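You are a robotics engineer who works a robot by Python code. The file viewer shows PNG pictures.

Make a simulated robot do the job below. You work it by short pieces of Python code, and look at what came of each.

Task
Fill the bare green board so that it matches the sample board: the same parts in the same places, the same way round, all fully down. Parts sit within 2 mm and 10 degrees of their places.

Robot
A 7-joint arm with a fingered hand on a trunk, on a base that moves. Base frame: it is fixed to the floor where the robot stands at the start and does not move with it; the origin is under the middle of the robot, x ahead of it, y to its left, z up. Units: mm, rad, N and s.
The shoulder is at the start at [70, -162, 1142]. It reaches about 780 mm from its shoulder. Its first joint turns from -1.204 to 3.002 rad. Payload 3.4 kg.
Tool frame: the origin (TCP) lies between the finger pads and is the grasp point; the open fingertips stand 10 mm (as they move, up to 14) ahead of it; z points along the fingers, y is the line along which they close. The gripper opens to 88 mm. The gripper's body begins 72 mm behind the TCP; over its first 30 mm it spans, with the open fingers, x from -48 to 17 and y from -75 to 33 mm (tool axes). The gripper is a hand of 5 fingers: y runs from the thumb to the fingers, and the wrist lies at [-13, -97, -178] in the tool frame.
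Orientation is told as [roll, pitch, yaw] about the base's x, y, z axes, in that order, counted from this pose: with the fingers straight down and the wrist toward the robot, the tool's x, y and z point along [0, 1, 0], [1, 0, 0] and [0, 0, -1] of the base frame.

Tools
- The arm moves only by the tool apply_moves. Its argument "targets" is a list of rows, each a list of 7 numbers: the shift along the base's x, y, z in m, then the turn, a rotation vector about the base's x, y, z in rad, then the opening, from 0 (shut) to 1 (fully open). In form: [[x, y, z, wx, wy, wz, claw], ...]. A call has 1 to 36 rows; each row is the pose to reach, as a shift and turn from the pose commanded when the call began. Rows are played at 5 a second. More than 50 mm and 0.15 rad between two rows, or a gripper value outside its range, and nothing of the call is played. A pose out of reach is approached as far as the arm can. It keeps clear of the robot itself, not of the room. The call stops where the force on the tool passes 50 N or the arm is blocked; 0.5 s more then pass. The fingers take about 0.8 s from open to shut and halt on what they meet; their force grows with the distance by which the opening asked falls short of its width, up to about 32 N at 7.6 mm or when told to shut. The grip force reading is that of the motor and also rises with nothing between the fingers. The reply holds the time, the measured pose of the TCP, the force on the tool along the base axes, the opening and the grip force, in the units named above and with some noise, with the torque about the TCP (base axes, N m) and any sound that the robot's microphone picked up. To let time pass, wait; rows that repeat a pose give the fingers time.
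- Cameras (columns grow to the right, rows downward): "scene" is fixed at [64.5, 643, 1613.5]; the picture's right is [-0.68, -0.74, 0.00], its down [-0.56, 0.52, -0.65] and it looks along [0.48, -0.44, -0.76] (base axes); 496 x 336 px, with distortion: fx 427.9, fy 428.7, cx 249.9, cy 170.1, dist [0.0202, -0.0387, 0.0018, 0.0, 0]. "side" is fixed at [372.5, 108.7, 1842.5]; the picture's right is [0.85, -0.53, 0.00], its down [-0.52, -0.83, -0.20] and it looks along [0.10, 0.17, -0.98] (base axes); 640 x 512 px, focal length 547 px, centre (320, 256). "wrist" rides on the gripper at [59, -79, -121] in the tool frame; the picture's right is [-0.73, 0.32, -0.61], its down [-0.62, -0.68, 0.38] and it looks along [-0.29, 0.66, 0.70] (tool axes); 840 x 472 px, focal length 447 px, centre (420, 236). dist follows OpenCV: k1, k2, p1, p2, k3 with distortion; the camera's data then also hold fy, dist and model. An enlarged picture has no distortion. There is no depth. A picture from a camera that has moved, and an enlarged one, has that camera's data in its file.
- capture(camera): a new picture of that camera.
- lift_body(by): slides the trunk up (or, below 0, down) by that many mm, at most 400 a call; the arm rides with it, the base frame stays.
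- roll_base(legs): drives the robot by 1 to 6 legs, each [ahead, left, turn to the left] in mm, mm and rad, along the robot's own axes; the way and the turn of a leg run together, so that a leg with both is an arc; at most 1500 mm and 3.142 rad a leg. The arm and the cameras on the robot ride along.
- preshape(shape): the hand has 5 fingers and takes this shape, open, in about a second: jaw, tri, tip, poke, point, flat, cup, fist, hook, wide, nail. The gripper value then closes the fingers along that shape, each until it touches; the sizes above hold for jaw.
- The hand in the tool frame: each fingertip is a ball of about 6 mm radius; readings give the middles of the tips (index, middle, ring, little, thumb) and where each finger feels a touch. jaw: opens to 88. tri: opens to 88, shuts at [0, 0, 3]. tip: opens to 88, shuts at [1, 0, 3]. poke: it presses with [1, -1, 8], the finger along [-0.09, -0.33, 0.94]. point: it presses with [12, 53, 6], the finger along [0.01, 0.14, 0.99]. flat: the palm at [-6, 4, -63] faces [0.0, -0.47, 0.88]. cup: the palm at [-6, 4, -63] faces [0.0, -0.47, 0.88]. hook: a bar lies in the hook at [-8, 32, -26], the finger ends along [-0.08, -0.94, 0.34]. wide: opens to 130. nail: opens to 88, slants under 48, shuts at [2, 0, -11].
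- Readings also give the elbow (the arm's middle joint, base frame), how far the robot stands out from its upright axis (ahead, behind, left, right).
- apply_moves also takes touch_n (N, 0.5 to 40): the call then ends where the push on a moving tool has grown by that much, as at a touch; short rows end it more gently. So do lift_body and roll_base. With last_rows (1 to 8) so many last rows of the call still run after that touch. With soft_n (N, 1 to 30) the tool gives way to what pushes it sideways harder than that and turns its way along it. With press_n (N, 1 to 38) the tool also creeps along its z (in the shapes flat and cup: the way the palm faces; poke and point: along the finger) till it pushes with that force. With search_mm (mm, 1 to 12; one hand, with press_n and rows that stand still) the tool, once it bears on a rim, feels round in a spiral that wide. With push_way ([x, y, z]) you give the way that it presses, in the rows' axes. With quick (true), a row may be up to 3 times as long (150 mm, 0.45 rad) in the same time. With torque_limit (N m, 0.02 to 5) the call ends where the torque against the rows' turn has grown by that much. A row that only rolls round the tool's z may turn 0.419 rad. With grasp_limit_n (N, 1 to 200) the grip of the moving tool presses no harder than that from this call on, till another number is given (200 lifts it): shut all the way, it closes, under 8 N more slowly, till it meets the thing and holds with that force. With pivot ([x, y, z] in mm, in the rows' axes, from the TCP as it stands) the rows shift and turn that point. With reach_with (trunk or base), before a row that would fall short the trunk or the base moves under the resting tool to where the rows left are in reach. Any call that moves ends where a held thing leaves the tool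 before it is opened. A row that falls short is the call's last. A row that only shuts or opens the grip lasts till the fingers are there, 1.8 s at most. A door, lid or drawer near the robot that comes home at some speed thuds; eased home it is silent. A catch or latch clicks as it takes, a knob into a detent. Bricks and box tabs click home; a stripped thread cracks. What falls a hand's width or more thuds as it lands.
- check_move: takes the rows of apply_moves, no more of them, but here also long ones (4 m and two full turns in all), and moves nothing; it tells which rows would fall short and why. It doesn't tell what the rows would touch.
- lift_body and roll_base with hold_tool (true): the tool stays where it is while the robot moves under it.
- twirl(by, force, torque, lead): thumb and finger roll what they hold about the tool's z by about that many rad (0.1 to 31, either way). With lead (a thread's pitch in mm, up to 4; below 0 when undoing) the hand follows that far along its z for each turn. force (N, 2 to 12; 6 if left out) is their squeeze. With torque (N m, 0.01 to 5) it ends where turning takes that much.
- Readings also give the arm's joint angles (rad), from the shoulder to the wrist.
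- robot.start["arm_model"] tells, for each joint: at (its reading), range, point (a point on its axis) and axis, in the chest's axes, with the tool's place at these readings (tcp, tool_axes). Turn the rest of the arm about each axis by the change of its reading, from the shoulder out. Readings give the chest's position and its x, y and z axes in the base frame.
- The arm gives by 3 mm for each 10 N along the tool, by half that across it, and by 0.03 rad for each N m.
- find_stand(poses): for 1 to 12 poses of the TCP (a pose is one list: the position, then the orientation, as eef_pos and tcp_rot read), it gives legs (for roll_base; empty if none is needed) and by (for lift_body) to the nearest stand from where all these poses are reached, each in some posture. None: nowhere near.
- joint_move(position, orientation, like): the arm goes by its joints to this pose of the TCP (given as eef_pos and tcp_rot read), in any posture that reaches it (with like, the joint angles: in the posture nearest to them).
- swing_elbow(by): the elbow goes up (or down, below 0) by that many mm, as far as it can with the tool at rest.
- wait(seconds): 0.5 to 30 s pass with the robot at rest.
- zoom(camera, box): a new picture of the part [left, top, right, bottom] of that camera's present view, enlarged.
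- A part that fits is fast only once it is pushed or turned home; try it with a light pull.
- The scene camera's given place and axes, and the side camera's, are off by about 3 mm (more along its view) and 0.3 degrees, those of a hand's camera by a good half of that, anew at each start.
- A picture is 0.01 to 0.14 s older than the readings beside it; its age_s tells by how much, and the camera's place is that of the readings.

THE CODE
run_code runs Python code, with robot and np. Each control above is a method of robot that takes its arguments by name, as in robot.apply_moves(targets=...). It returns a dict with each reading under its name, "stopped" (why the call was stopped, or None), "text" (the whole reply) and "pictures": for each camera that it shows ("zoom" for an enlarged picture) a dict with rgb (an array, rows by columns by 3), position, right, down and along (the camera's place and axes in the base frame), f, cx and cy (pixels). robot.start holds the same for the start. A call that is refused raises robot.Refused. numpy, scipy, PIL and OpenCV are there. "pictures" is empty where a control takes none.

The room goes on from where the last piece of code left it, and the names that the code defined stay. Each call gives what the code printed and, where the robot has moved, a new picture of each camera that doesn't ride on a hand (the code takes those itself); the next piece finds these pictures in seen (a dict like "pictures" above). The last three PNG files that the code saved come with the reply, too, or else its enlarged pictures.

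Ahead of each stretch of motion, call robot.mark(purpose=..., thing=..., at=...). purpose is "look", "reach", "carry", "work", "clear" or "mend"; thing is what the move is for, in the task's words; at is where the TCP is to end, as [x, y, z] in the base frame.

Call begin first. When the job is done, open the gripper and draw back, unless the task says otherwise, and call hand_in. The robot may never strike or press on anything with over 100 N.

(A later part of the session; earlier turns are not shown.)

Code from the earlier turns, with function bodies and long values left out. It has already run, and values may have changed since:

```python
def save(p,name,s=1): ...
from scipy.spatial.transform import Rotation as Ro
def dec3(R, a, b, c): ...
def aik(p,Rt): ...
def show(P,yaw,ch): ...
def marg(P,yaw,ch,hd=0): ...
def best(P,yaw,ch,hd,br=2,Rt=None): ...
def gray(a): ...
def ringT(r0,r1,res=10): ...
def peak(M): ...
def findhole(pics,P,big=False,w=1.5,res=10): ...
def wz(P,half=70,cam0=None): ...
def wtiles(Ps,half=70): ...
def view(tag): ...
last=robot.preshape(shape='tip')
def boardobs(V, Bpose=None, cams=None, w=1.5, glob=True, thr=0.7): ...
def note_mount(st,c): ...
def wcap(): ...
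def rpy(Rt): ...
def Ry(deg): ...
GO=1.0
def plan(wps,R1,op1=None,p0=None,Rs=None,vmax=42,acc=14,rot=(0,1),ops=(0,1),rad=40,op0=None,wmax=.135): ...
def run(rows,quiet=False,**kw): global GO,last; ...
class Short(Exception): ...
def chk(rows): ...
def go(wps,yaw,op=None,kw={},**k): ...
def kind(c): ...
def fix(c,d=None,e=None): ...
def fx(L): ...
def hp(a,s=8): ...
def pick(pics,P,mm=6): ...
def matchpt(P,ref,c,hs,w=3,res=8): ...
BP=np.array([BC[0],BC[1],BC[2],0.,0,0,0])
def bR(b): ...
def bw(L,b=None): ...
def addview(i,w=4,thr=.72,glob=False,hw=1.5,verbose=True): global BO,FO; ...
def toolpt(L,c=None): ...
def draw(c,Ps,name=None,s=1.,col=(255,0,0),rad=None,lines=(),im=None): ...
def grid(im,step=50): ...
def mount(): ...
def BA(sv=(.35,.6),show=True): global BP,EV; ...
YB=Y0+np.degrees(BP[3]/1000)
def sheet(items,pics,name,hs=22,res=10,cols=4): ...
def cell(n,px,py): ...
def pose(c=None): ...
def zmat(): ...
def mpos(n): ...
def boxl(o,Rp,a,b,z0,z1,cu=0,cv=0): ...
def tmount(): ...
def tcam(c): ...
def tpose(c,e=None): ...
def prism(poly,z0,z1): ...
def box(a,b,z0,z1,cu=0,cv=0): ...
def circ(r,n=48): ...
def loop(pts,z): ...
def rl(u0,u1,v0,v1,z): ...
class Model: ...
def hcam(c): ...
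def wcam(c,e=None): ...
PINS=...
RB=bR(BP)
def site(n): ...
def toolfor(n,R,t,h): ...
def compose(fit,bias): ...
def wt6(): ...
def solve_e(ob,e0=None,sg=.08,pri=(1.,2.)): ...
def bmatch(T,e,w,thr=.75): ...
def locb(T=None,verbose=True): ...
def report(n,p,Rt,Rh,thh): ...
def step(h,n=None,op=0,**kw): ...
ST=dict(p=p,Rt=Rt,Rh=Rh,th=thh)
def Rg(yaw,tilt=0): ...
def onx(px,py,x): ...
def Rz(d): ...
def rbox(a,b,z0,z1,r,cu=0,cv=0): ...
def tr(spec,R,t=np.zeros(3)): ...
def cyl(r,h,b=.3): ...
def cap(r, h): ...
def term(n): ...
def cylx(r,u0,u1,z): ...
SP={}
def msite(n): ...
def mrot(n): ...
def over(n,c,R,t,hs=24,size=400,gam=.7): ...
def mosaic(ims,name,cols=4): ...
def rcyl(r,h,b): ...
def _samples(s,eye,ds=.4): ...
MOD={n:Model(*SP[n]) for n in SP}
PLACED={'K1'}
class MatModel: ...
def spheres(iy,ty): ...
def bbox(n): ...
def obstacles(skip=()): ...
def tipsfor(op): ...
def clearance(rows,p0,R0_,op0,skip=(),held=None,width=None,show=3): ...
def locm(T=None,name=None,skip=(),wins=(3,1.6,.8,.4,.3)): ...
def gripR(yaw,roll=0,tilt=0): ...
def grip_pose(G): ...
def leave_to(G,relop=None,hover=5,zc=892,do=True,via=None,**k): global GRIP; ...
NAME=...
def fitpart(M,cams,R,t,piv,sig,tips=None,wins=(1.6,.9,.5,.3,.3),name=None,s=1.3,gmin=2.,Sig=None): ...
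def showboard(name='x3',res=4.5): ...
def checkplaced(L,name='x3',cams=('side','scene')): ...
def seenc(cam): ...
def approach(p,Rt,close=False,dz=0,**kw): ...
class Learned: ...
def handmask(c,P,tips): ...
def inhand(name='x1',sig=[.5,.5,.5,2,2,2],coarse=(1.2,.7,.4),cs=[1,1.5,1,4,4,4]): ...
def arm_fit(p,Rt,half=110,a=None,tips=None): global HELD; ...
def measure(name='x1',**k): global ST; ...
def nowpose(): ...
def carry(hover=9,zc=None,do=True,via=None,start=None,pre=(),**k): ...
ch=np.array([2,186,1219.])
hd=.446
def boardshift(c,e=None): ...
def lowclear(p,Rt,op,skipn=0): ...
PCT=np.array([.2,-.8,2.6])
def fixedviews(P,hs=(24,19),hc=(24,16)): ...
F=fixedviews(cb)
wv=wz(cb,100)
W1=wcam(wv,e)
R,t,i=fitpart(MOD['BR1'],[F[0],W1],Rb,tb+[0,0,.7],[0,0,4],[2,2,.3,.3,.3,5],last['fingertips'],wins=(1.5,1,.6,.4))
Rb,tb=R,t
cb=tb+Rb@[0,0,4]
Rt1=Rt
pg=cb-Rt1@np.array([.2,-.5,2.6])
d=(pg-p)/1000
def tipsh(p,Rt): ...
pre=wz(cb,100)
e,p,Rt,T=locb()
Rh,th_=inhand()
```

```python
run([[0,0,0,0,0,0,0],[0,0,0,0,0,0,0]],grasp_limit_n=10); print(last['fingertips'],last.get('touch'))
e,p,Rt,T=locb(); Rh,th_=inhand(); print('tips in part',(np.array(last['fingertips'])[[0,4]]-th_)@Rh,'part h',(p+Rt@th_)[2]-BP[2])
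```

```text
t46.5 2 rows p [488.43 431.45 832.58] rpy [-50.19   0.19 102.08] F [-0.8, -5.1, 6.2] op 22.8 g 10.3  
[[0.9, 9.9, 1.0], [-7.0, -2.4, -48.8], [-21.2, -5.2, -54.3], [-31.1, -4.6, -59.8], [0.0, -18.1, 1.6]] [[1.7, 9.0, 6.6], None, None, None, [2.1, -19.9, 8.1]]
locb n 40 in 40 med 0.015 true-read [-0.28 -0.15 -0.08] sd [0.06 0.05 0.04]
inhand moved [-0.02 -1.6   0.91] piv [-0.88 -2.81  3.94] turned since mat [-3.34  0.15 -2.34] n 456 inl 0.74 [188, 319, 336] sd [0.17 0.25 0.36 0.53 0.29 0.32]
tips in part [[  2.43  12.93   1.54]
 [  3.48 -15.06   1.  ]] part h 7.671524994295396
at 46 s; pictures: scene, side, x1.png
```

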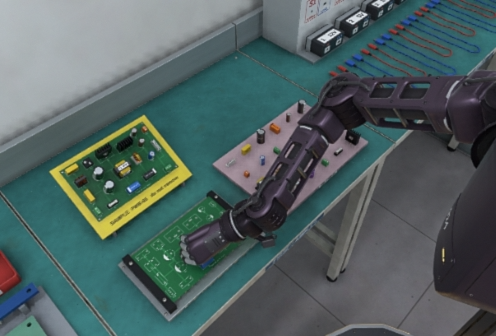

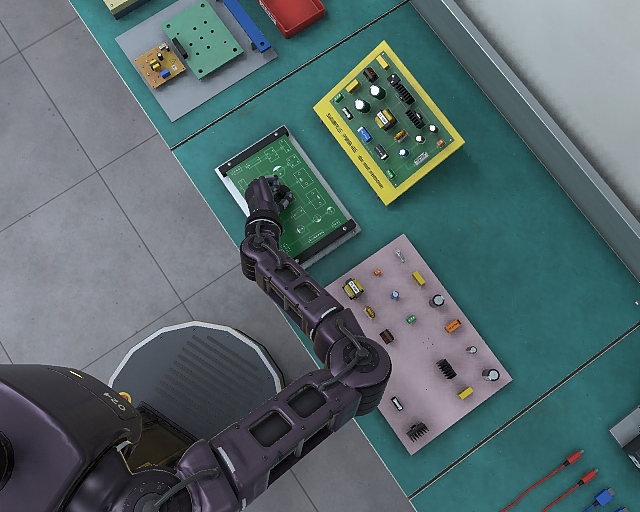

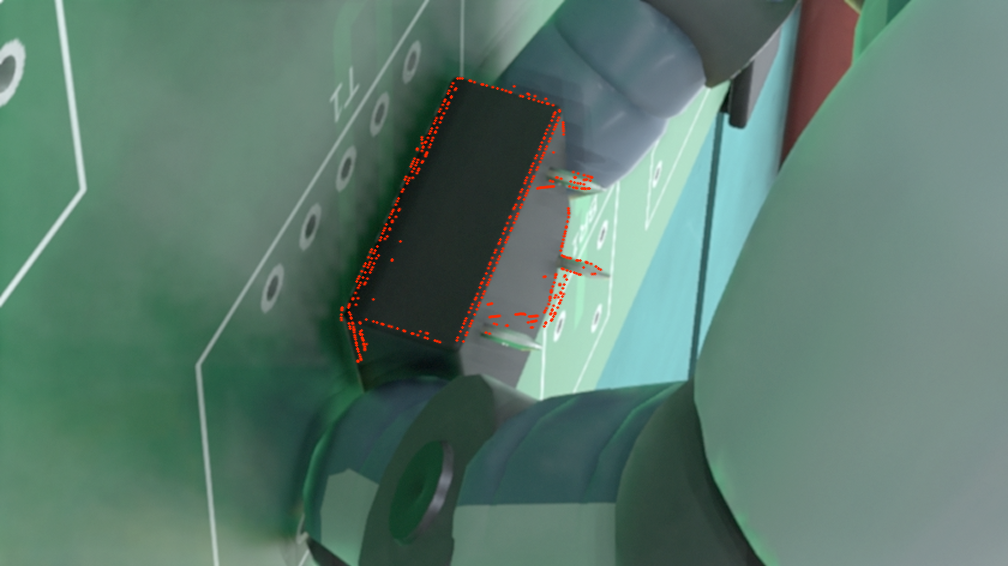

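```python
def arc(p0,R0_,pivt,keys,n,op=0):
    """pivot (tool point) goes through key positions while the tool goes through key (yaw,tilt); smooth"""
    from scipy.interpolate import PchipInterpolator as PI
    ts=[k[0] for k in keys]; f=PI(ts,[np.r_[k[1],k[2],k[3]] for k in keys]); rows=[]; Rfix=gripR(keys[0][2],0,keys[0][3]).T@R0_
    for s in np.arange(1,n+1)/n:
        v=f(s); Rk=gripR(v[3],0,v[4])@Ro.from_rotvec(Ro.from_matrix(Rfix).as_rotvec()*(1-s)).as_matrix(); pk=v[:3]-Rk@pivt
        rows.append([float(x) for x in(*((pk-p0)/1000),*Ro.from_matrix(Rk@R0_.T).as_rotvec(),op(s) if callable(op) else op)])
    A=np.array([[0]*7]+rows); print('max step',np.linalg.norm(np.diff(A[:,:3],axis=0),axis=1).max()*1000,max(np.linalg.norm((Ro.from_rotvec(a[3:6])*Ro.from_rotvec(b[3:6]).inv()).as_rotvec()) for a,b in zip(A[1:],A)))
    return rows
def lowcheck(rows,p0,R0_,op):
    o=[lowclear(p0+np.array(r[:3])*1000,Ro.from_rotvec(r[3:6]).as_matrix()@R0_,op) for r in rows]
    print({k:min(np.min(x[k]) for x in o if k in x) for k in ('tips','curled','rest','body','K1') if any(k in x for x in o)})
pv=np.array([0,-1.5,1.5]); P0=p+Rt@pv; Pe=bw([15,0,17.])
rows=arc(p,Rt,pv,[(0,P0,102.2,-50),(.17,P0+[0,0,10],102.2,-48),(.55,(P0+Pe)/2+[0,0,9],91,-7),(1,Pe,78,36)],17); chk(rows); lowcheck(rows,p,Rt,.22)
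Rt_=gripR(78,0,-57); pp=bw([15,0,10])-Rt_@PCT; print(lowclear(pp,Rt_,.33),best(pp,0,ch,hd,3,Rt_)[1])
run(rows,grasp_limit_n=8); print(last['fingertips'],last.get('touch'))
e,p,Rt,T=locb(); Rh,th_=inhand(coarse=(2.5,1.5,.8,.4),cs=[1.5,2.5,1.5,6,6,6]); print('tips in part',(np.array(last['fingertips'])[[0,4]]-th_)@Rh,'part axes',(RB.T@Rt@Rh).round(3))
```

```text
max step 4.348449893119208 0.1450221180175233
{'tips': np.float64(3.5), 'curled': np.float64(15.9), 'rest': np.float64(12.4), 'body': np.float64(27.0), 'K1': np.float64(14.7)}
{'tips': 3.4, 'curled': 25.7, 'rest': 10.7, 'body': [9.0, 46.0, 41.0, 62.0, 53.0, 71.0], 'camuv': [62.0, -161.0], 'K1': 10.6} 0.2948173220197128
t50.4 17 rows p [493.1  398.64 840.56] rpy [36.1  -0.18 78.1 ] F [-0.5, -0.1, -0.9] op 15.5 g 3.6  
[[-0.5, 12.8, 3.1], [-7.2, -3.1, -46.0], [-20.8, -5.1, -51.1], [-30.8, -4.4, -56.4], [0.0, -16.1, 3.4]] [[0.1, 8.4, 3.0], None, None, None, [-0.2, -11.1, 3.0]]
locb n 75 in 74 med 0.014 true-read [-1.11  1.55  0.52] sd [0.09 0.09 0.05]
inhand moved [ 0.68  0.8  -0.15] piv [-0.2  -2.02  3.79] turned since mat [-1.35 -0.3  -1.92] n 449 inl 0.79 [170, 349, 355] sd [0.15 0.23 0.34 0.57 0.55 0.34]
tips in part [[ -0.33  14.81   1.2 ]
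 [  1.04 -14.05   2.01]] part axes [[ 0.02 -0.97 -0.24]
 [-0.1   0.24 -0.97]
 [ 0.99  0.05 -0.09]]
at 50 s; pictures: scene, side, x1.png
```

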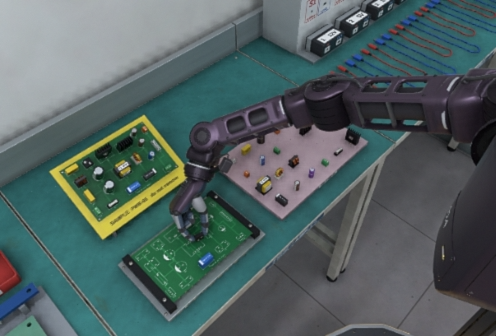

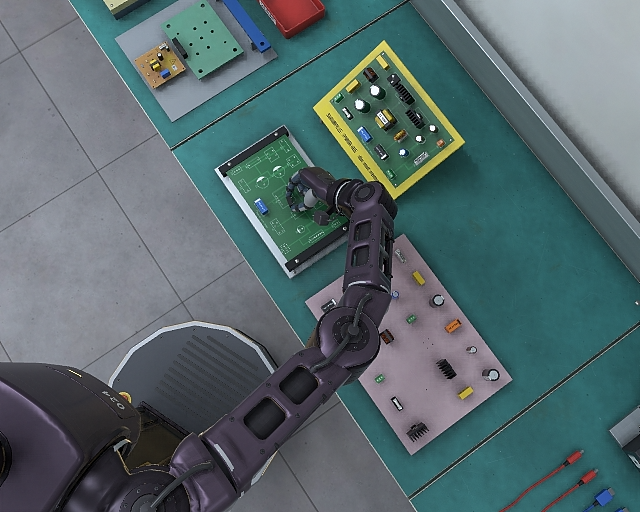

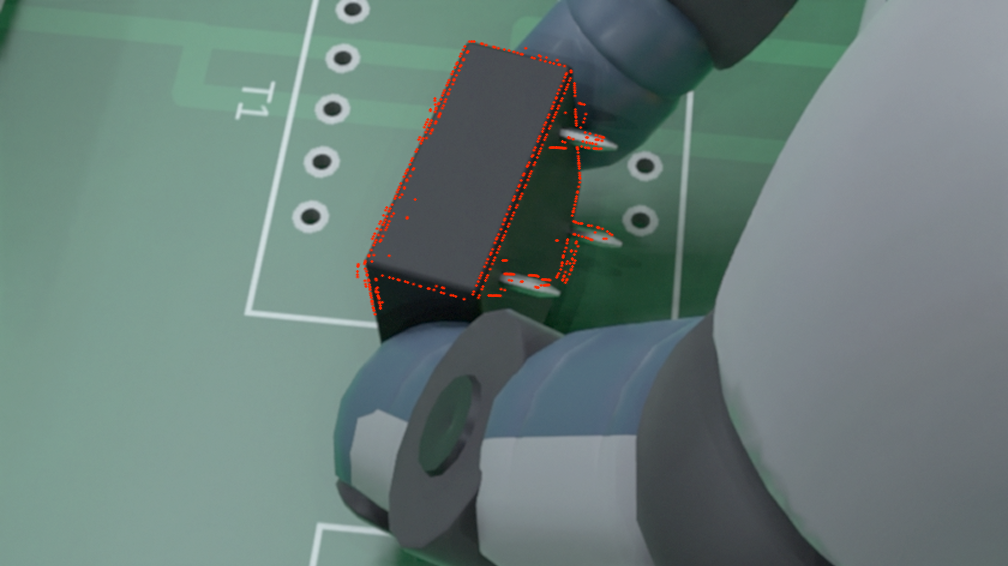

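```python
Rw=Rt@Rh; cw=p+Rt@(th_+Rh@[0,0,4]); up=Rw[:,0]; rv=np.cross(up,[0,0,1]); rv*=.7; print(cw[2]-BP[2],np.degrees(rv))
Rn=Ro.from_rotvec(rv).as_matrix()@Rt; pn=np.r_[cw[:2],BP[2]+9.5-1.2]-Rn@(th_+Rh@[0,0,4]); d=(pn-p)/1000; print(lowclear(pn,Rn,.22))
run([[*map(float,d*[b,b,a]),*map(float,rv*b),0] for a,b in((.35,.6),(.7,1),(1,1))],touch_n=2.5)
e,p,Rt,T=locb(); Rh,th_=inhand(); print('centre h',(p+Rt@(th_+Rh@[0,0,4]))[2]-BP[2],'part axes',(RB.T@Rt@Rh).round(3))
```

```text
12.727561214927732 [-1.12  3.9   0.  ]
{'tips': 2.6, 'curled': 5.1, 'rest': 14.3, 'body': [132.0, 123.0, 59.0, 41.0, 71.0, 95.0], 'camuv': [99.0, 14.0]}
t51.4 3 rows p [494.16 398.37 836.13] rpy [39.57  1.51 78.13] F [1.0, 0.6, 1.2] op 15.5 g 3.4  
locb n 77 in 75 med 0.018 true-read [-0.63  1.02  0.71] sd [0.08 0.09 0.05]
inhand moved [ 0.12 -0.03 -0.1 ] piv [-0.08 -2.04  3.68] turned since mat [-0.92  0.76 -2.04] n 440 inl 0.73 [320, 255, 322] sd [0.16 0.23 0.34 0.53 0.39 0.34]
centre h 8.995600842880663 part axes [[ 0.01 -0.97 -0.24]
 [-0.01  0.24 -0.97]
 [ 1.    0.01 -0.01]]
at 51 s; pictures: scene, side, x1.png
```

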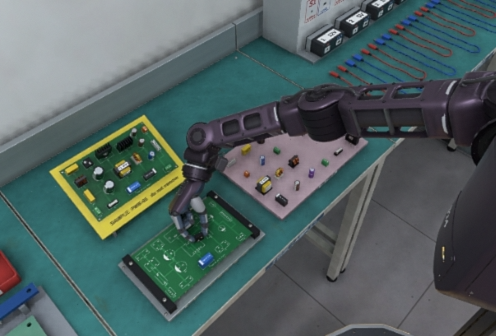

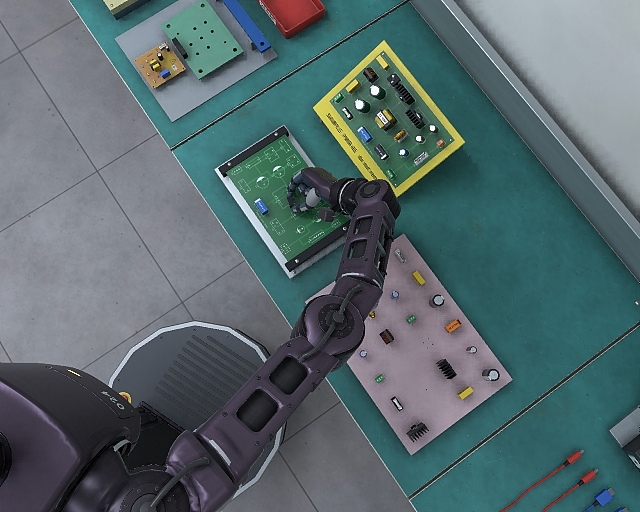

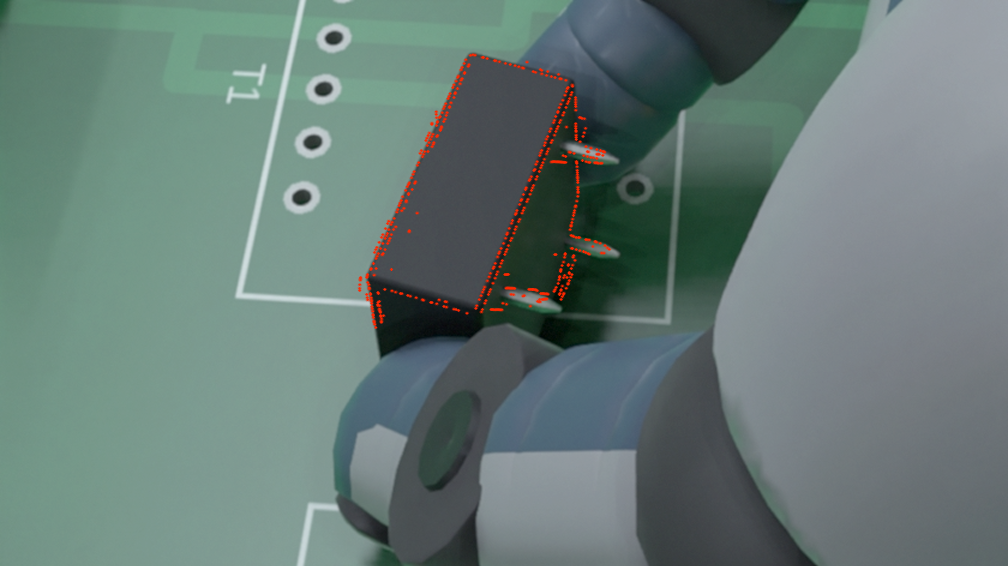

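```python
Rb,tb=Rt@Rh,p+Rt@th_; cw=tb+Rb@[0,0,4]; cw[2]=BP[2]+9.5; yw=np.degrees(np.arctan2(Rb[1,1],Rb[0,1])); print(yw)
pv=np.array([.2,-.6,2.6]); P0=p+Rt@pv
rows=arc(p,Rt,pv,[(0,P0,78.1,39.6),(.5,cw+[0,0,3],yw,-8),(1,cw+[0,0,1.5],yw,-55)],13,op=.35); rows=[[0,0,0,0,0,0,.35]]+rows; chk(rows); lowcheck(rows,p,Rt,.35)
run(rows); print(last['fingertips'])
e,p,Rt,T=locb(); F=fixedviews(cw); pre=wz(cw,100); W1=wcam(pre,e)
R,t,i=fitpart(MOD['BR1'],[F[0],W1],Rb,cw-Rb@[0,0,4],[0,0,4],[2,2,.3,.5,.5,5],last['fingertips'],wins=(2,1.5,1,.6,.4)); print(i,RB.T@(t-bw([0,0,0])))
Rb,tb=R,t; mosaic([over('BR1',c,R,t,20,500) for c in(F[0],W1)],'x1',2); print('tips in part',tipsh(p,Rt),(Rt.T@Rb).round(3))
```

```text
78.8984647057778
max step 1.24878932375633 0.12851274718757885
{'tips': np.float64(3.0), 'curled': np.float64(5.8), 'rest': np.float64(12.2), 'body': np.float64(15.0), 'K1': np.float64(12.1)}
t55.3 14 rows p [485.83 398.38 836.63] rpy [-54.89   0.01  78.71] F [-0.3, 0.2, -0.2] op 31.0 g 0.1  
[[0.5, 20.1, 3.5], [-7.8, -3.1, -39.7], [-21.2, -6.1, -45.9], [-31.6, -6.3, -52.3], [0.0, -21.9, 3.6]]
locb n 34 in 34 med 0.018 true-read [-0.22  0.72 -0.17] sd [0.09 0.08 0.05]
{'d': array([-0.18, -0.24,  0.07, -0.59,  0.65,  0.55]), 'sd': array([0.03, 0.03, 0.03, 0.23, 0.19, 0.17]), 'n': 777, 'inl': 0.6383526383526383} [13.44  1.2   9.58]
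tips in part [[ -0.54  20.64   4.44]
 [ -0.17 -21.37   4.6 ]] [[-0.82  0.01  0.58]
 [-0.    1.   -0.01]
 [-0.58 -0.01 -0.82]]
at 55 s; pictures: scene, side, x1.png
```

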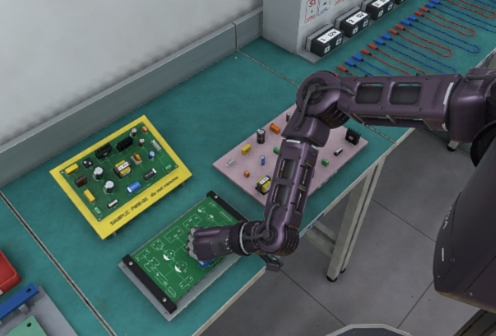

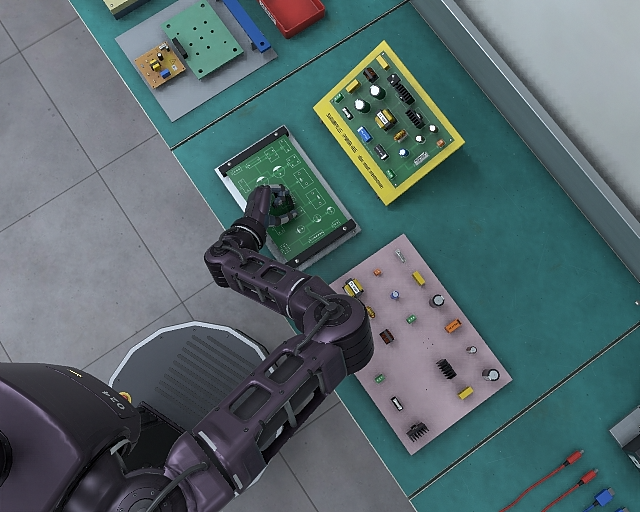

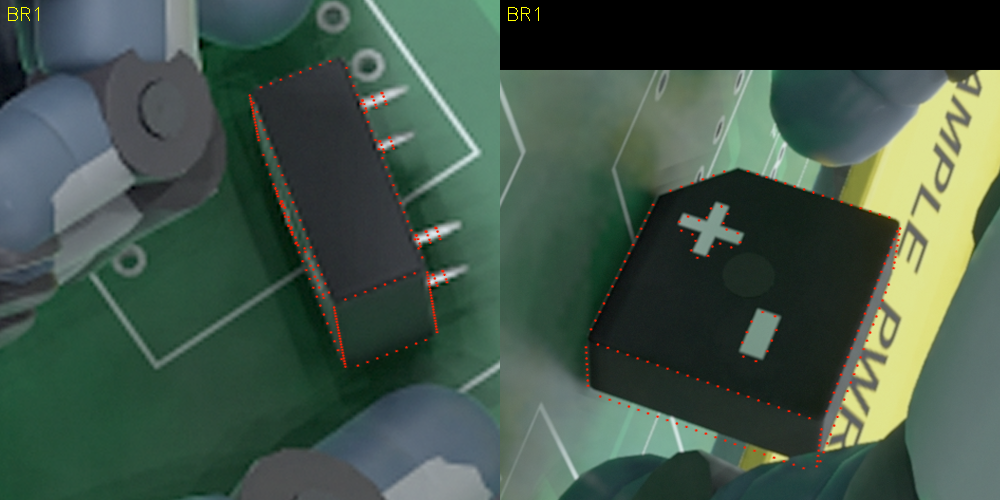

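```python
d=(Rb@[0.3,0,.7])/1000
Rh,th_=Rt.T@Rb,Rt.T@(tb-p)
HELD=dict(n='BR1',M=MOD['BR1'],L=Learned(MOD['BR1'],pre,Rh,th_,last['fingertips']),fit=(Rh,th_-Rt.T@d*1000),piv=[0,0,5.],w=19,R0=Rh,half=100)
run([[*map(float,d),0,0,0,.29],[*map(float,d),0,0,0,0],[*map(float,d),0,0,0,0]],grasp_limit_n=8); print(last['fingertips'],last.get('touch'))
e,p,Rt,T=locb(); Rh,th_=inhand(); print('tips in part',(np.array(last['fingertips'])[[0,4]]-th_)@Rh)
```

```text
t57.0 3 rows p [486.64 398.89 837.55] rpy [-54.86   0.09  78.68] F [-0.1, 0.7, 0.4] op 16.5 g 8.0  
[[0.7, 12.1, 3.0], [-7.4, -3.0, -41.5], [-20.9, -5.6, -49.0], [-31.3, -6.6, -54.3], [-0.1, -14.1, 1.9]] [[1.1, 9.9, 3.9], None, None, None, [0.5, -8.9, 1.3]]
locb n 35 in 35 med 0.019 true-read [-1.18  0.89 -0.72] sd [0.08 0.07 0.05]
inhand moved [-0.19 -0.33  0.29] piv [-0.11 -0.86  3.98] turned since mat [ 0.26 -0.4  -0.32] n 431 inl 0.99 [425, 424, 425] sd [0.11 0.17 0.26 0.74 0.45 0.35]
tips in part [[  0.    12.97   6.11]
 [  1.12 -13.23   6.86]]
at 57 s; pictures: scene, side, x1.png
```

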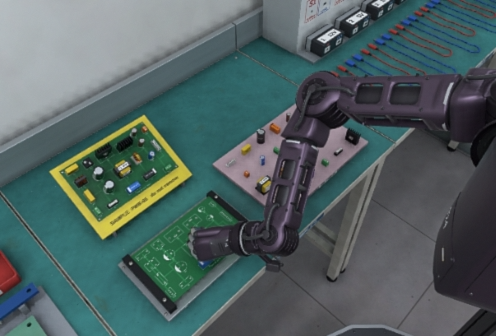

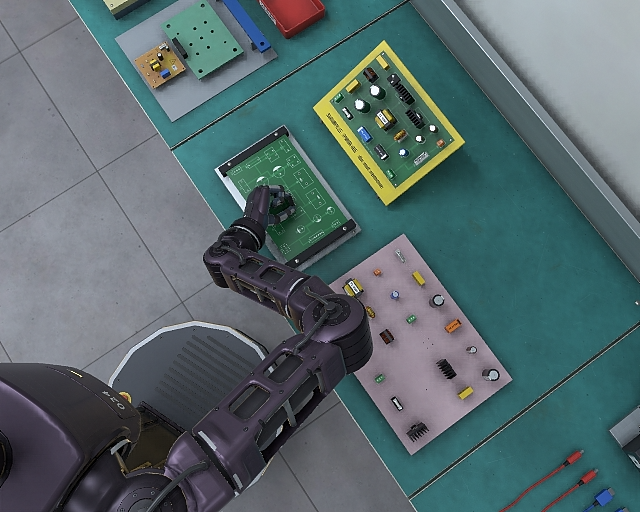

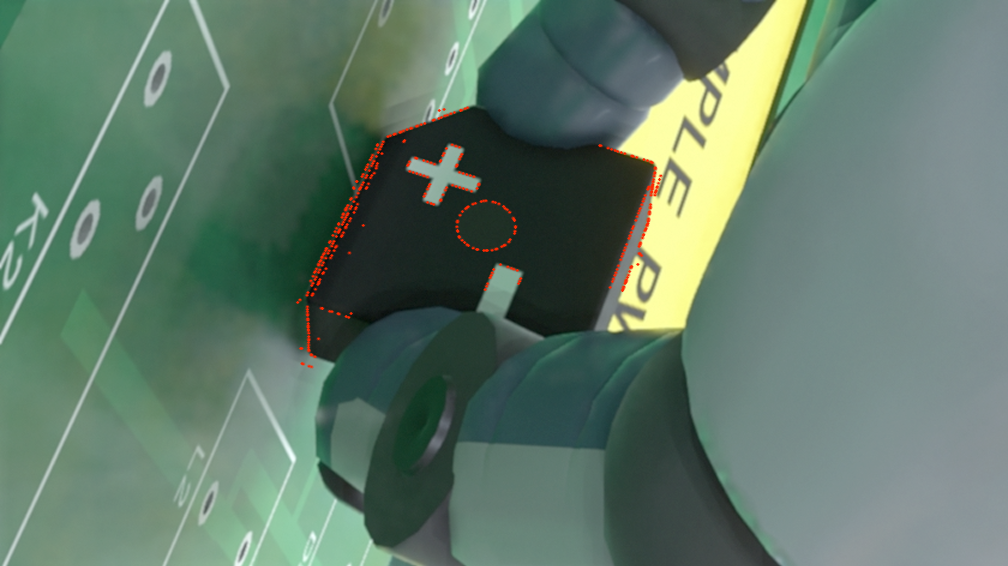

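```python
pv=th_+Rh@[0,0,6]; P0=p+Rt@pv; pt,Rte=toolfor('BR1',Rh,th_,8.5); Pe=pt+Rte@pv
print(np.degrees(Ro.from_matrix(gripR(YB,0,35).T@Rte).as_rotvec()))
rows=arc(p,Rt,pv,[(0,P0,78.7,-55),(.2,P0+[0,2,8],74,-36),(.6,(P0+Pe)/2+[0,0,8],40,3),(1,Pe,YB,35)],16); chk(rows); lowcheck(rows,p,Rt,.22)
robot.mark(purpose='mend',thing=NAME['BR1'],at=[float(x) for x in pt-[0,0,8.5]])
run(rows,grasp_limit_n=7); print(last['fingertips'],last.get('touch')); measure(); print('tips in part',(np.array(last['fingertips'])[[0,4]]-ST['th'])@ST['Rh'])
```

```text
[0.35 0.68 0.72]
max step 8.543162630590471 0.15359508127261418
{'tips': np.float64(6.9), 'curled': np.float64(15.4), 'rest': np.float64(16.0), 'body': np.float64(32.0), 'K1': np.float64(18.6)}
Traceback (most recent call last):
  File "code68", line 6, in <module>
    run(rows,grasp_limit_n=7); print(last['fingertips'],last.get('touch')); measure(); print('tips in part',(np.array(last['fingertips'])[[0,4]]-ST['th'])@ST['Rh'])
    ~~~^^^^^^^^^^^^^^^^^^^^^^
  File "code19", line 41, in run
    last=robot.apply_moves(targets=rows,**kw); GO=rows[-1][6]; c=wcap(); note_mount(last,c); p,Rt=pose(c); LOG.append((last,c))
Refused: row 7 steps farther than a row can; nothing moved
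at 57 s; pictures: scene, side
```

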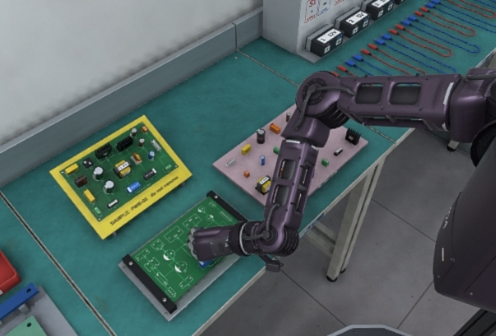

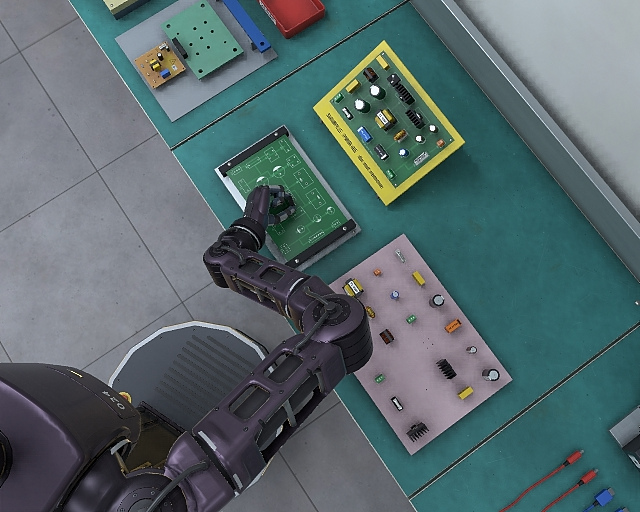

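```python
rows=arc(p,Rt,pv,[(0,P0,78.7,-55),(.2,P0+[0,2,8],74,-36),(.6,(P0+Pe)/2+[0,0,8],40,3),(1,Pe,YB,35)],18); chk(rows)
run(rows,grasp_limit_n=7); print(last['fingertips'],last.get('touch')); measure(); print('tips in part',(np.array(last['fingertips'])[[0,4]]-ST['th'])@ST['Rh'])
```

```text
max step 7.595162690728576 0.13650290008074947
t61.1 18 rows p [540.47 466.35 842.7 ] rpy [34.84  0.02  3.  ] F [0.1, -0.5, -0.1] op 15.8 g 6.9  
[[-0.3, 12.6, 3.2], [-6.7, -1.1, -50.5], [-21.2, -3.8, -54.8], [-30.6, -4.9, -61.1], [-0.1, -14.1, 1.9]] [[-0.6, 9.3, 2.8], None, None, None, [0.0, -8.8, 2.1]]
locb n 25 in 25 med 0.018 true-read [-0.64  1.08 -0.5 ] sd [0.26 0.25 0.13]
inhand moved [ 0.06 -0.13  0.01] piv [-0.05 -0.99  3.99] turned since mat [ 0.36 -0.84  0.14] n 361 inl 0.97 [350, 351, 350] sd [0.12 0.18 0.27 0.84 0.48 0.44]
BR1 base off(u,v,h) [0.49 0.09 8.91] rot [ 0.23 -1.22  0.32] pin tips mean [0.58 0.1  4.91] max xy 0.62
tips in part [[  0.68  13.59   5.4 ]
 [  1.26 -13.1    6.74]]
at 61 s; pictures: scene, side, x1.png
```

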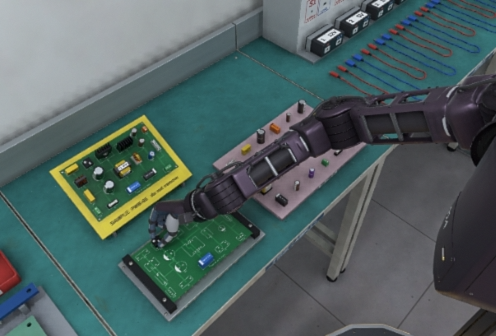

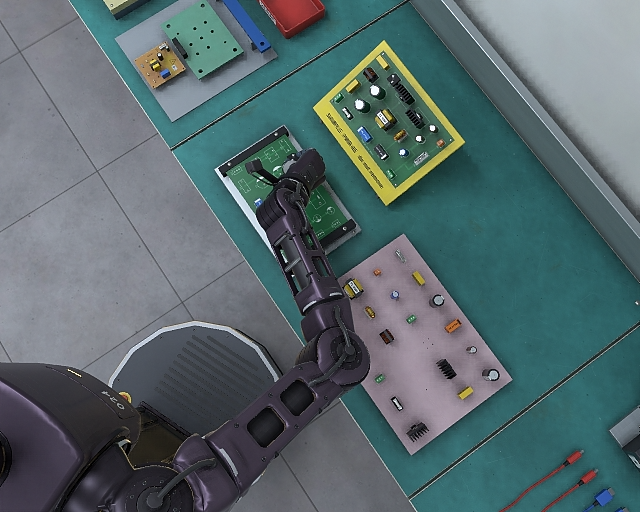

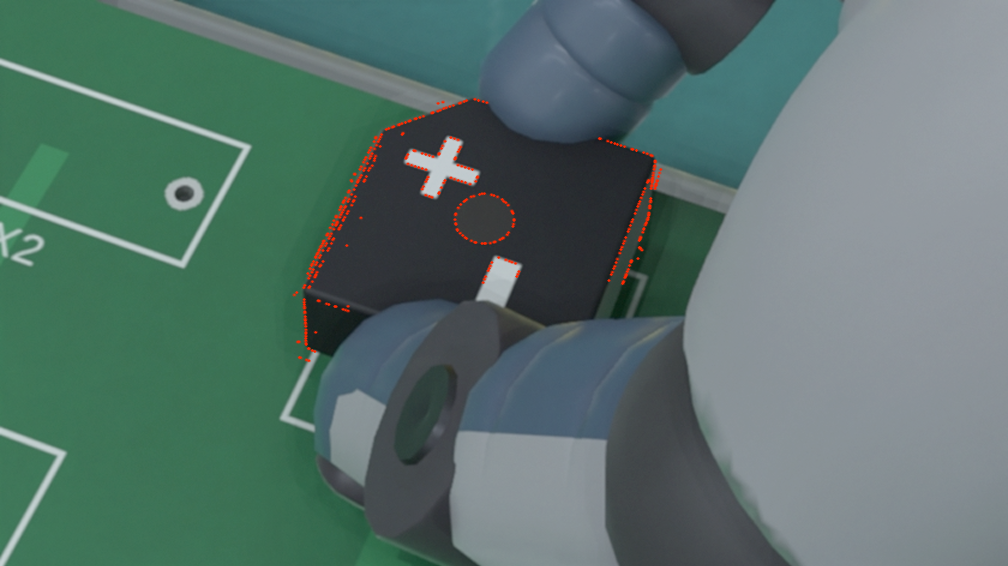

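```python
step(5,touch_n=2.5); measure()
F=fixedviews(site('BR1')+[0,0,8]); Rw,tw=ST['Rt']@ST['Rh'],ST['p']+ST['Rt']@ST['th']
mosaic([over('BR1',c,Rw,tw,20,500) for c in F],'x2',2)
```

```text
t61.8 2 rows p [540.34 467.68 839.12] rpy [35.72  0.1   2.42] F [0.0, 0.0, 0.8] op 15.8 g 7.8  
locb n 25 in 25 med 0.017 true-read [ 0.14 -0.35 -0.18] sd [0.25 0.24 0.12]
inhand moved [ 0.03 -0.05 -0.07] piv [-0.02 -1.04  3.92] turned since mat [ 0.6  -0.87  0.23] n 362 inl 0.96 [346, 347, 346] sd [0.12 0.19 0.28 0.85 0.47 0.46]
BR1 base off(u,v,h) [0.51 0.69 5.75] rot [-0.01 -0.41 -0.18] pin tips mean [0.54 0.69 1.75] max xy 0.90
at 62 s; pictures: scene, side, x1.png, x2.png
```

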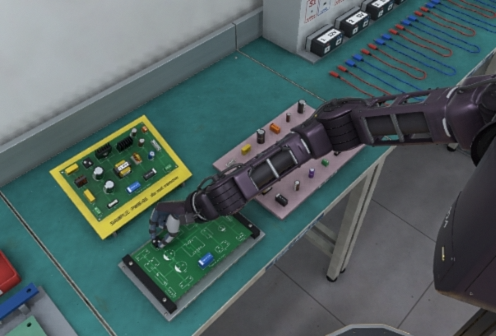

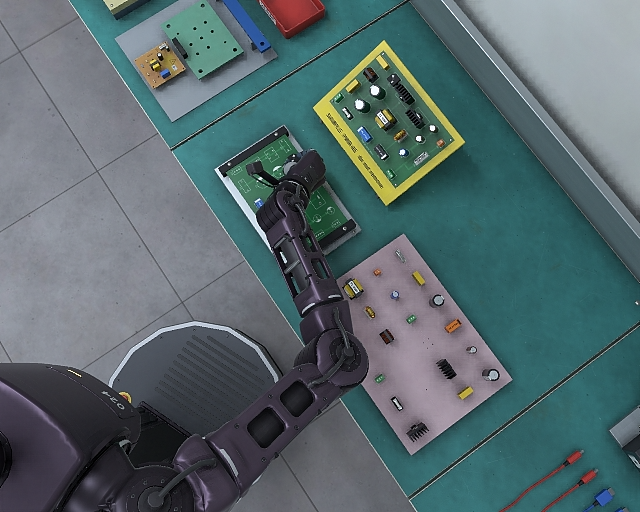

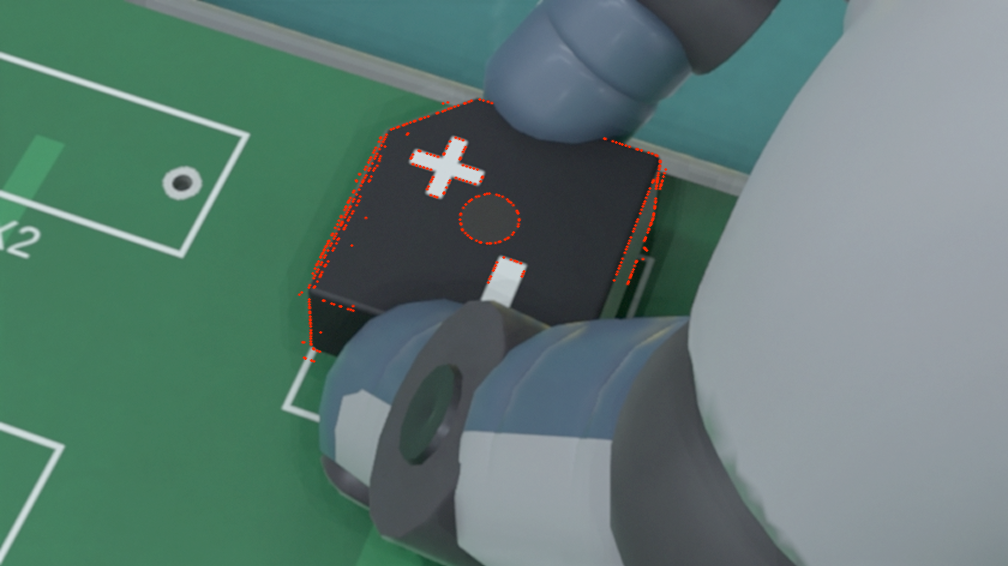

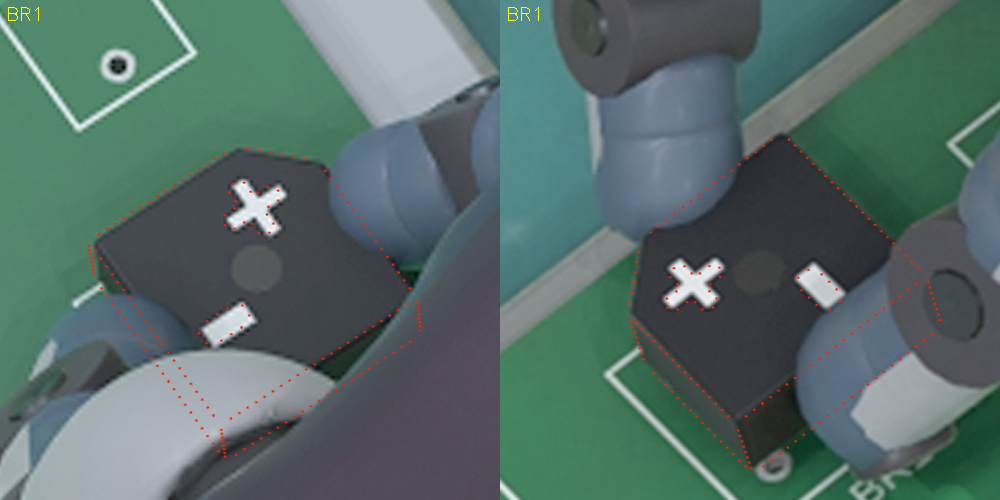

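```python
def insert(h=-1.5,touch=4,rot=True,lat=1.,dz0=.5):
    pt,Rt=toolfor(HELD['n'],ST['Rh'],ST['th'],h)
    if not rot: Rt=ST['Rt']; pt=ST['p']-RB@(ST['tp'].mean(0)*[1,1,0]+[0,0,ST['d'][2]-h])
    d=(pt-ST['p'])/1000; rv=Ro.from_matrix(Rt@ST['Rt'].T).as_rotvec(); d[:2]*=lat; n=max(2,int(np.ceil(-d[2]*1000/2.2)))
    zs=np.r_[-dz0/1000,np.linspace(-dz0/1000,d[2],n+1)[1:]]
    return run([[float(x) for x in(*d[:2],z,*rv,0)] for z in zs],touch_n=touch)
insert(-1.5,3.5); print(last.get('touch')); measure();
```

```text
t63.4 5 rows p [540.3  466.93 834.12] rpy [36.32  0.28  2.77] F [-0.8, 0.2, 1.7] op 15.8 g 7.2 STOP stopped in row 5: the force on the tool changed by as much as was asked; the commanded pose now lies on the row's line, as far along as the tool got
[[-1.2, 9.7, 3.5], None, None, None, [-0.1, -10.2, 2.7]]
locb n 24 in 24 med 0.017 true-read [-0.51  0.46  0.64] sd [0.24 0.24 0.13]
inhand moved [ 0.18 -0.03  0.02] piv [ 0.15 -1.07  3.94] turned since mat [ 0.94 -0.72  0.95] n 349 inl 0.94 [327, 328, 328] sd [0.13 0.2  0.3  0.87 0.53 0.48]
BR1 base off(u,v,h) [ 0.16 -0.12  1.68] rot [-0.9   0.38 -0.22] pin tips mean [ 0.14 -0.19 -2.32] max xy 0.27
at 63 s; pictures: scene, side, x1.png
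```

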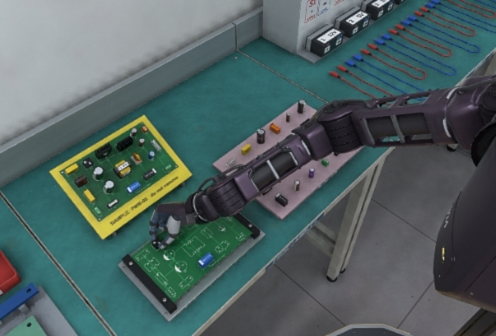

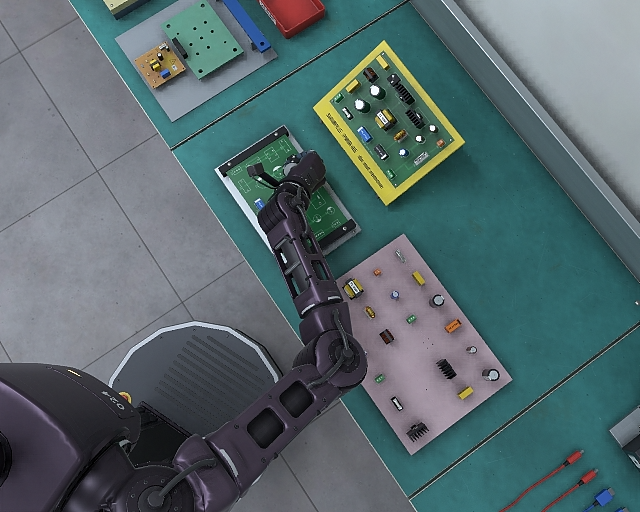

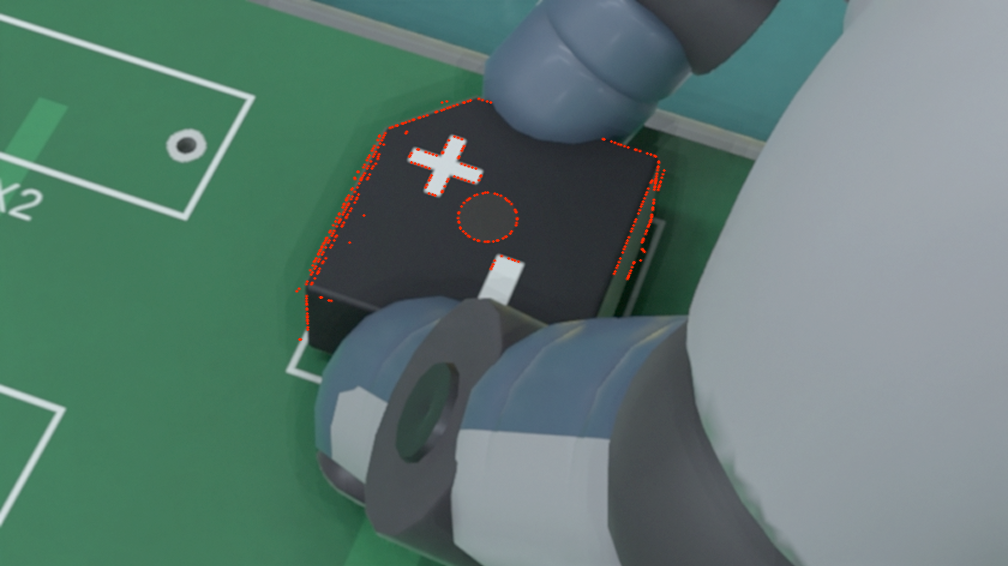

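```python
robot.mark(purpose='work',thing=NAME['BR1'],at=[float(x) for x in ST['p']-[0,0,2]])
run([[0,0,-z/1000,0,0,0,0] for z in(1.3,2.6,3.8)],touch_n=7); print(last.get('touch')); measure();
```

```text
t64.2 3 rows p [540.19 466.36 835.2 ] rpy [36.44  0.19  2.82] F [0.0, -0.8, 6.7] op 15.5 g 7.0  
[[0.3, 11.1, 5.1], None, None, None, [-1.0, -10.7, 4.9]]
locb n 23 in 23 med 0.018 true-read [-0.77  0.74 -0.72] sd [0.24 0.24 0.13]
inhand moved [0.47 0.21 0.06] piv [ 0.62 -0.86  4.  ] turned since mat [ 1.73 -0.86  0.08] n 358 inl 0.95 [341, 337, 337] sd [0.12 0.19 0.29 0.91 0.5  0.5 ]
BR1 base off(u,v,h) [ 0.02 -0.3   1.65] rot [-0.96  0.37  0.95] pin tips mean [-0.01 -0.37 -2.35] max xy 0.48
at 64 s; pictures: scene, side, x1.png
```

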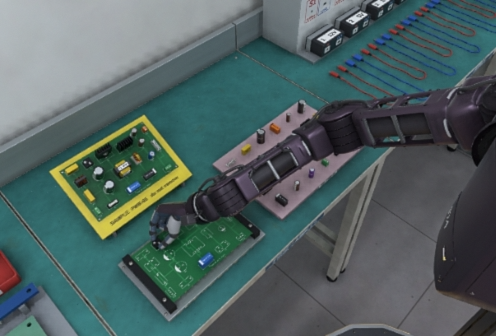

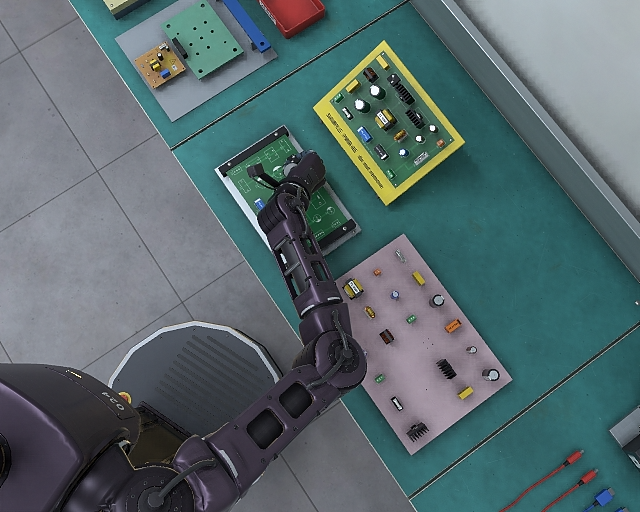

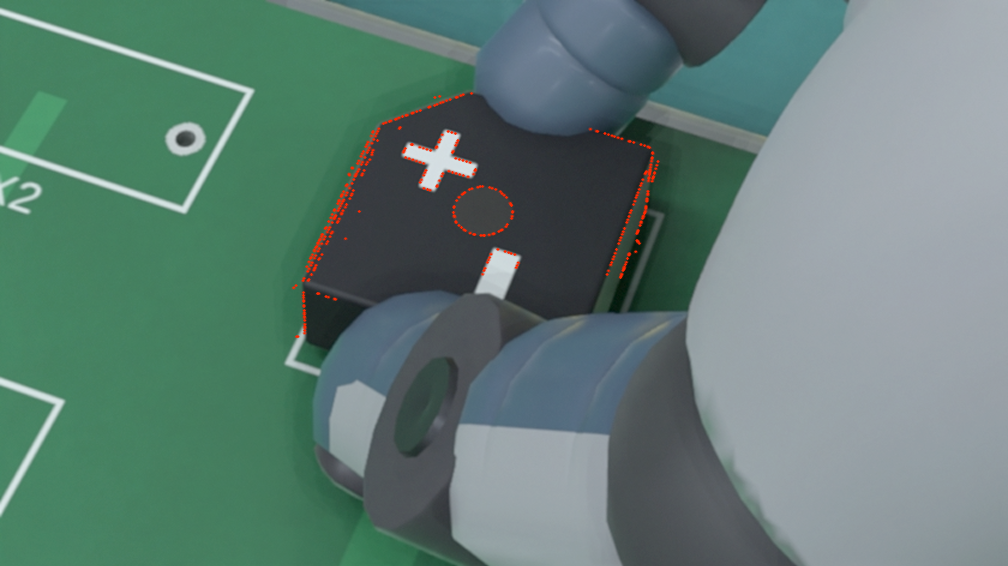

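```python
robot.mark(purpose='clear',thing=NAME['BR1'],at=[float(x) for x in ST['p']+[0,0,13]])
run([[0,0,.002,0,0,0,.27],[0,0,.003,0,0,0,.29],[0,0,.009,0,0,0,.29],[0,0,.016,0,0,0,.29]]); PLACED.add('BR1')
SP['BR1']=(SP['BR1'][0][:1],SP['BR1'][1],[]); MOD['BR1']=Model(*SP['BR1'])
def checkplaced(L,name='x3',cams=('side','scene'),wrist=None):
    ims=[]
    for n in L:
        C=[c for c,cam in zip(fixedviews(site(n)+[0,0,bbox(n)[1][2]/2],(27,21) if bbox(n)[1][2]>20 else (20,16),(24,16) if bbox(n)[1][2]>20 else (18,12)),('side','scene')) if cam in cams]
        if wrist is not None: C.append(wcam(wz(site(n)+[0,0,bbox(n)[1][2]/2],100),wrist))
        R,t,i=fitpart(MOD[n],C,RB,site(n),[0,0,0],[1.5,1.5,1.5,5,5,5],last['fingertips'],wins=(1.5,1,.7,.5,.4)); print(n,'off',RB.T@(t-site(n)),'rot',np.degrees(Ro.from_matrix(RB.T@R).as_rotvec()),'inl %.2f'%i['inl'],'sd',i['sd'][:3])
        ims+=[over(n,c,R,t,25,350) for c in C]
    mosaic(ims,name,min(4,len(ims)))
e,p,Rt,T=locb(); checkplaced(['BR1'],wrist=e); save(wz(site('BR1'),90),'x1.png')
```

```text
t65.5 4 rows p [537.88 467.56 846.21] rpy [36.35  0.29  2.74] F [0.9, -0.1, 0.2] op 24.2 g 0.1  
locb n 24 in 24 med 0.016 true-read [0.54 0.09 0.2 ] sd [0.27 0.26 0.13]
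BR1 off [-0.24 -0.11 -0.46] rot [-0.1   0.4  -0.26] inl 0.68 sd [0.06 0.06 0.08]
at 65 s; pictures: scene, side, x3.png, x1.png
```

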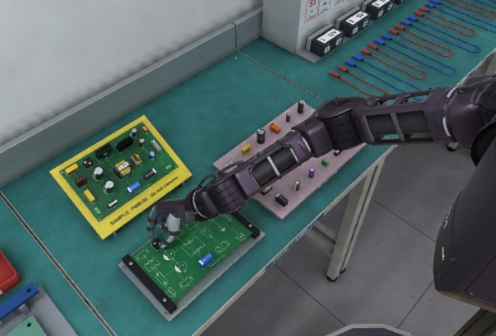

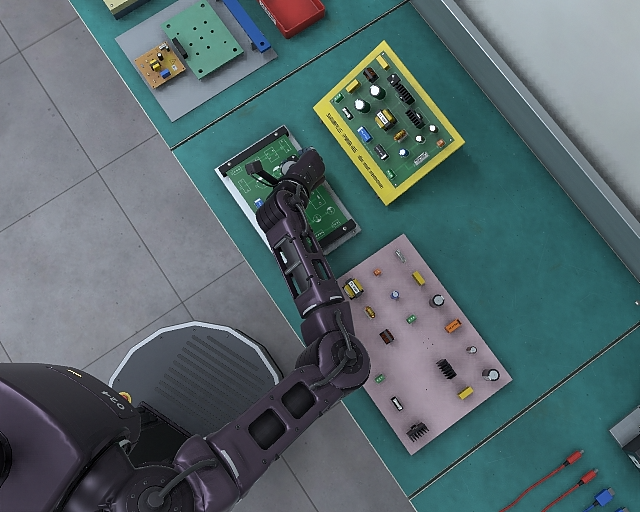

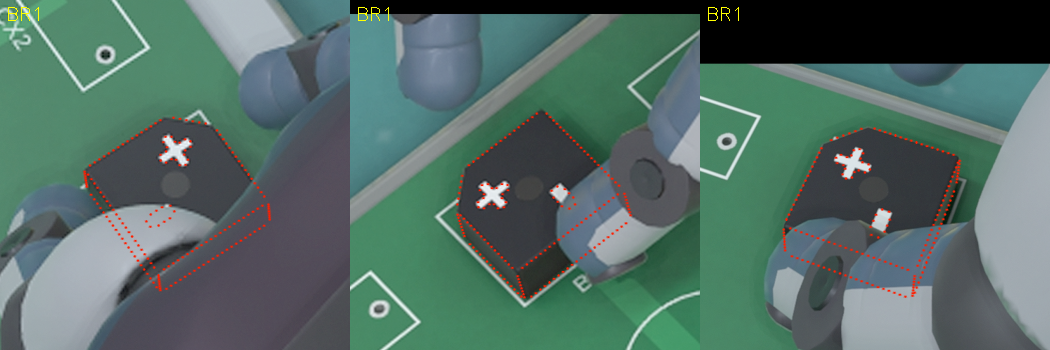

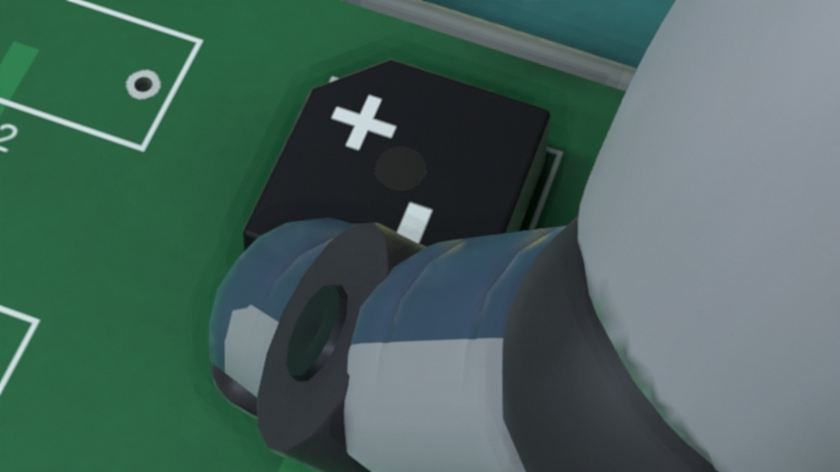

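```python
def leave_to(G,relop=None,hover=5,zc=892,do=True,via=None,release=True,lift=None,**k):
    global GRIP
    GRIP=G; pt,Rt=grip_pose(G); p0,R0_=ST['p'],ST['Rt']; op=(G['w']+G.get('gap',12))/88; relop=(relop or (HELD['w']+6)/88) if release else GO
    up=p0+[0,0,max(30,zc-p0[2])]; ov=np.r_[pt[:2],max(zc-5,pt[2]+hover+30)]
    rows=plan([up]+(via or [])+[ov,pt+[0,0,hover]],Rt,op,p0=p0,Rs=R0_,op0=relop,rot=k.pop('rot',(.12,.85)),ops=(.2,.7),rad=k.pop('rad',45),**k)
    first=[[0,0,0,0,0,0,relop]]; chk(rows); cl=clearance(first+rows,p0,R0_,relop,skip=(G['n'],HELD['n']))
    if not do: return rows
    assert cl>1.5
    PLACED.add(HELD['n'])
    if release: robot.mark(purpose='clear',thing=NAME[HELD['n']],at=[float(x) for x in up]); run(first,quiet=True)
    robot.mark(purpose='reach',thing=NAME[G['n']],at=[float(x) for x in pt]); run(rows)
def look_mat(name=None):
    global ST
    p,Rt=locm(name=name); pt,Rg_=grip_pose(GRIP); print('to go (tool)',Rt.T@(pt-p),np.degrees(Ro.from_matrix(Rg_@Rt.T).as_rotvec())); ST=dict(p=p,Rt=Rt); return p,Rt
ST=dict(p=p,Rt=Rt)
leave_to(dict(n='F1',yaw=0,h=8,w=10,gap=12),hover=6,release=False); p,Rt=look_mat(); arm_fit(p,Rt); save(HELD['pre'],'x1.png',1.3)
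```

```text
clear [('Q1@mat', (11.6, 18)), ('T1@mat', (37.8, 11)), ('L2@mat', (42.3, 12))]
t69.9 17 rows p [459.41 -24.33 829.93] rpy [ 0.07 -0.    2.93] F [0.3, 0.4, 0.3] op 22.7 g 0.2  
locm n 1690 inl 0.53 true-read [-0.72  0.77 -0.1 ] sd [0.09 0.1  0.21]
to go (tool) [ 0.81 -1.17  8.11] [-0.05 -0.   -0.11]
model vs map [-0.13 -0.09 -0.07] n 227 inl 0.74
at 70 s; pictures: scene, side, x2.png, x1.png
```

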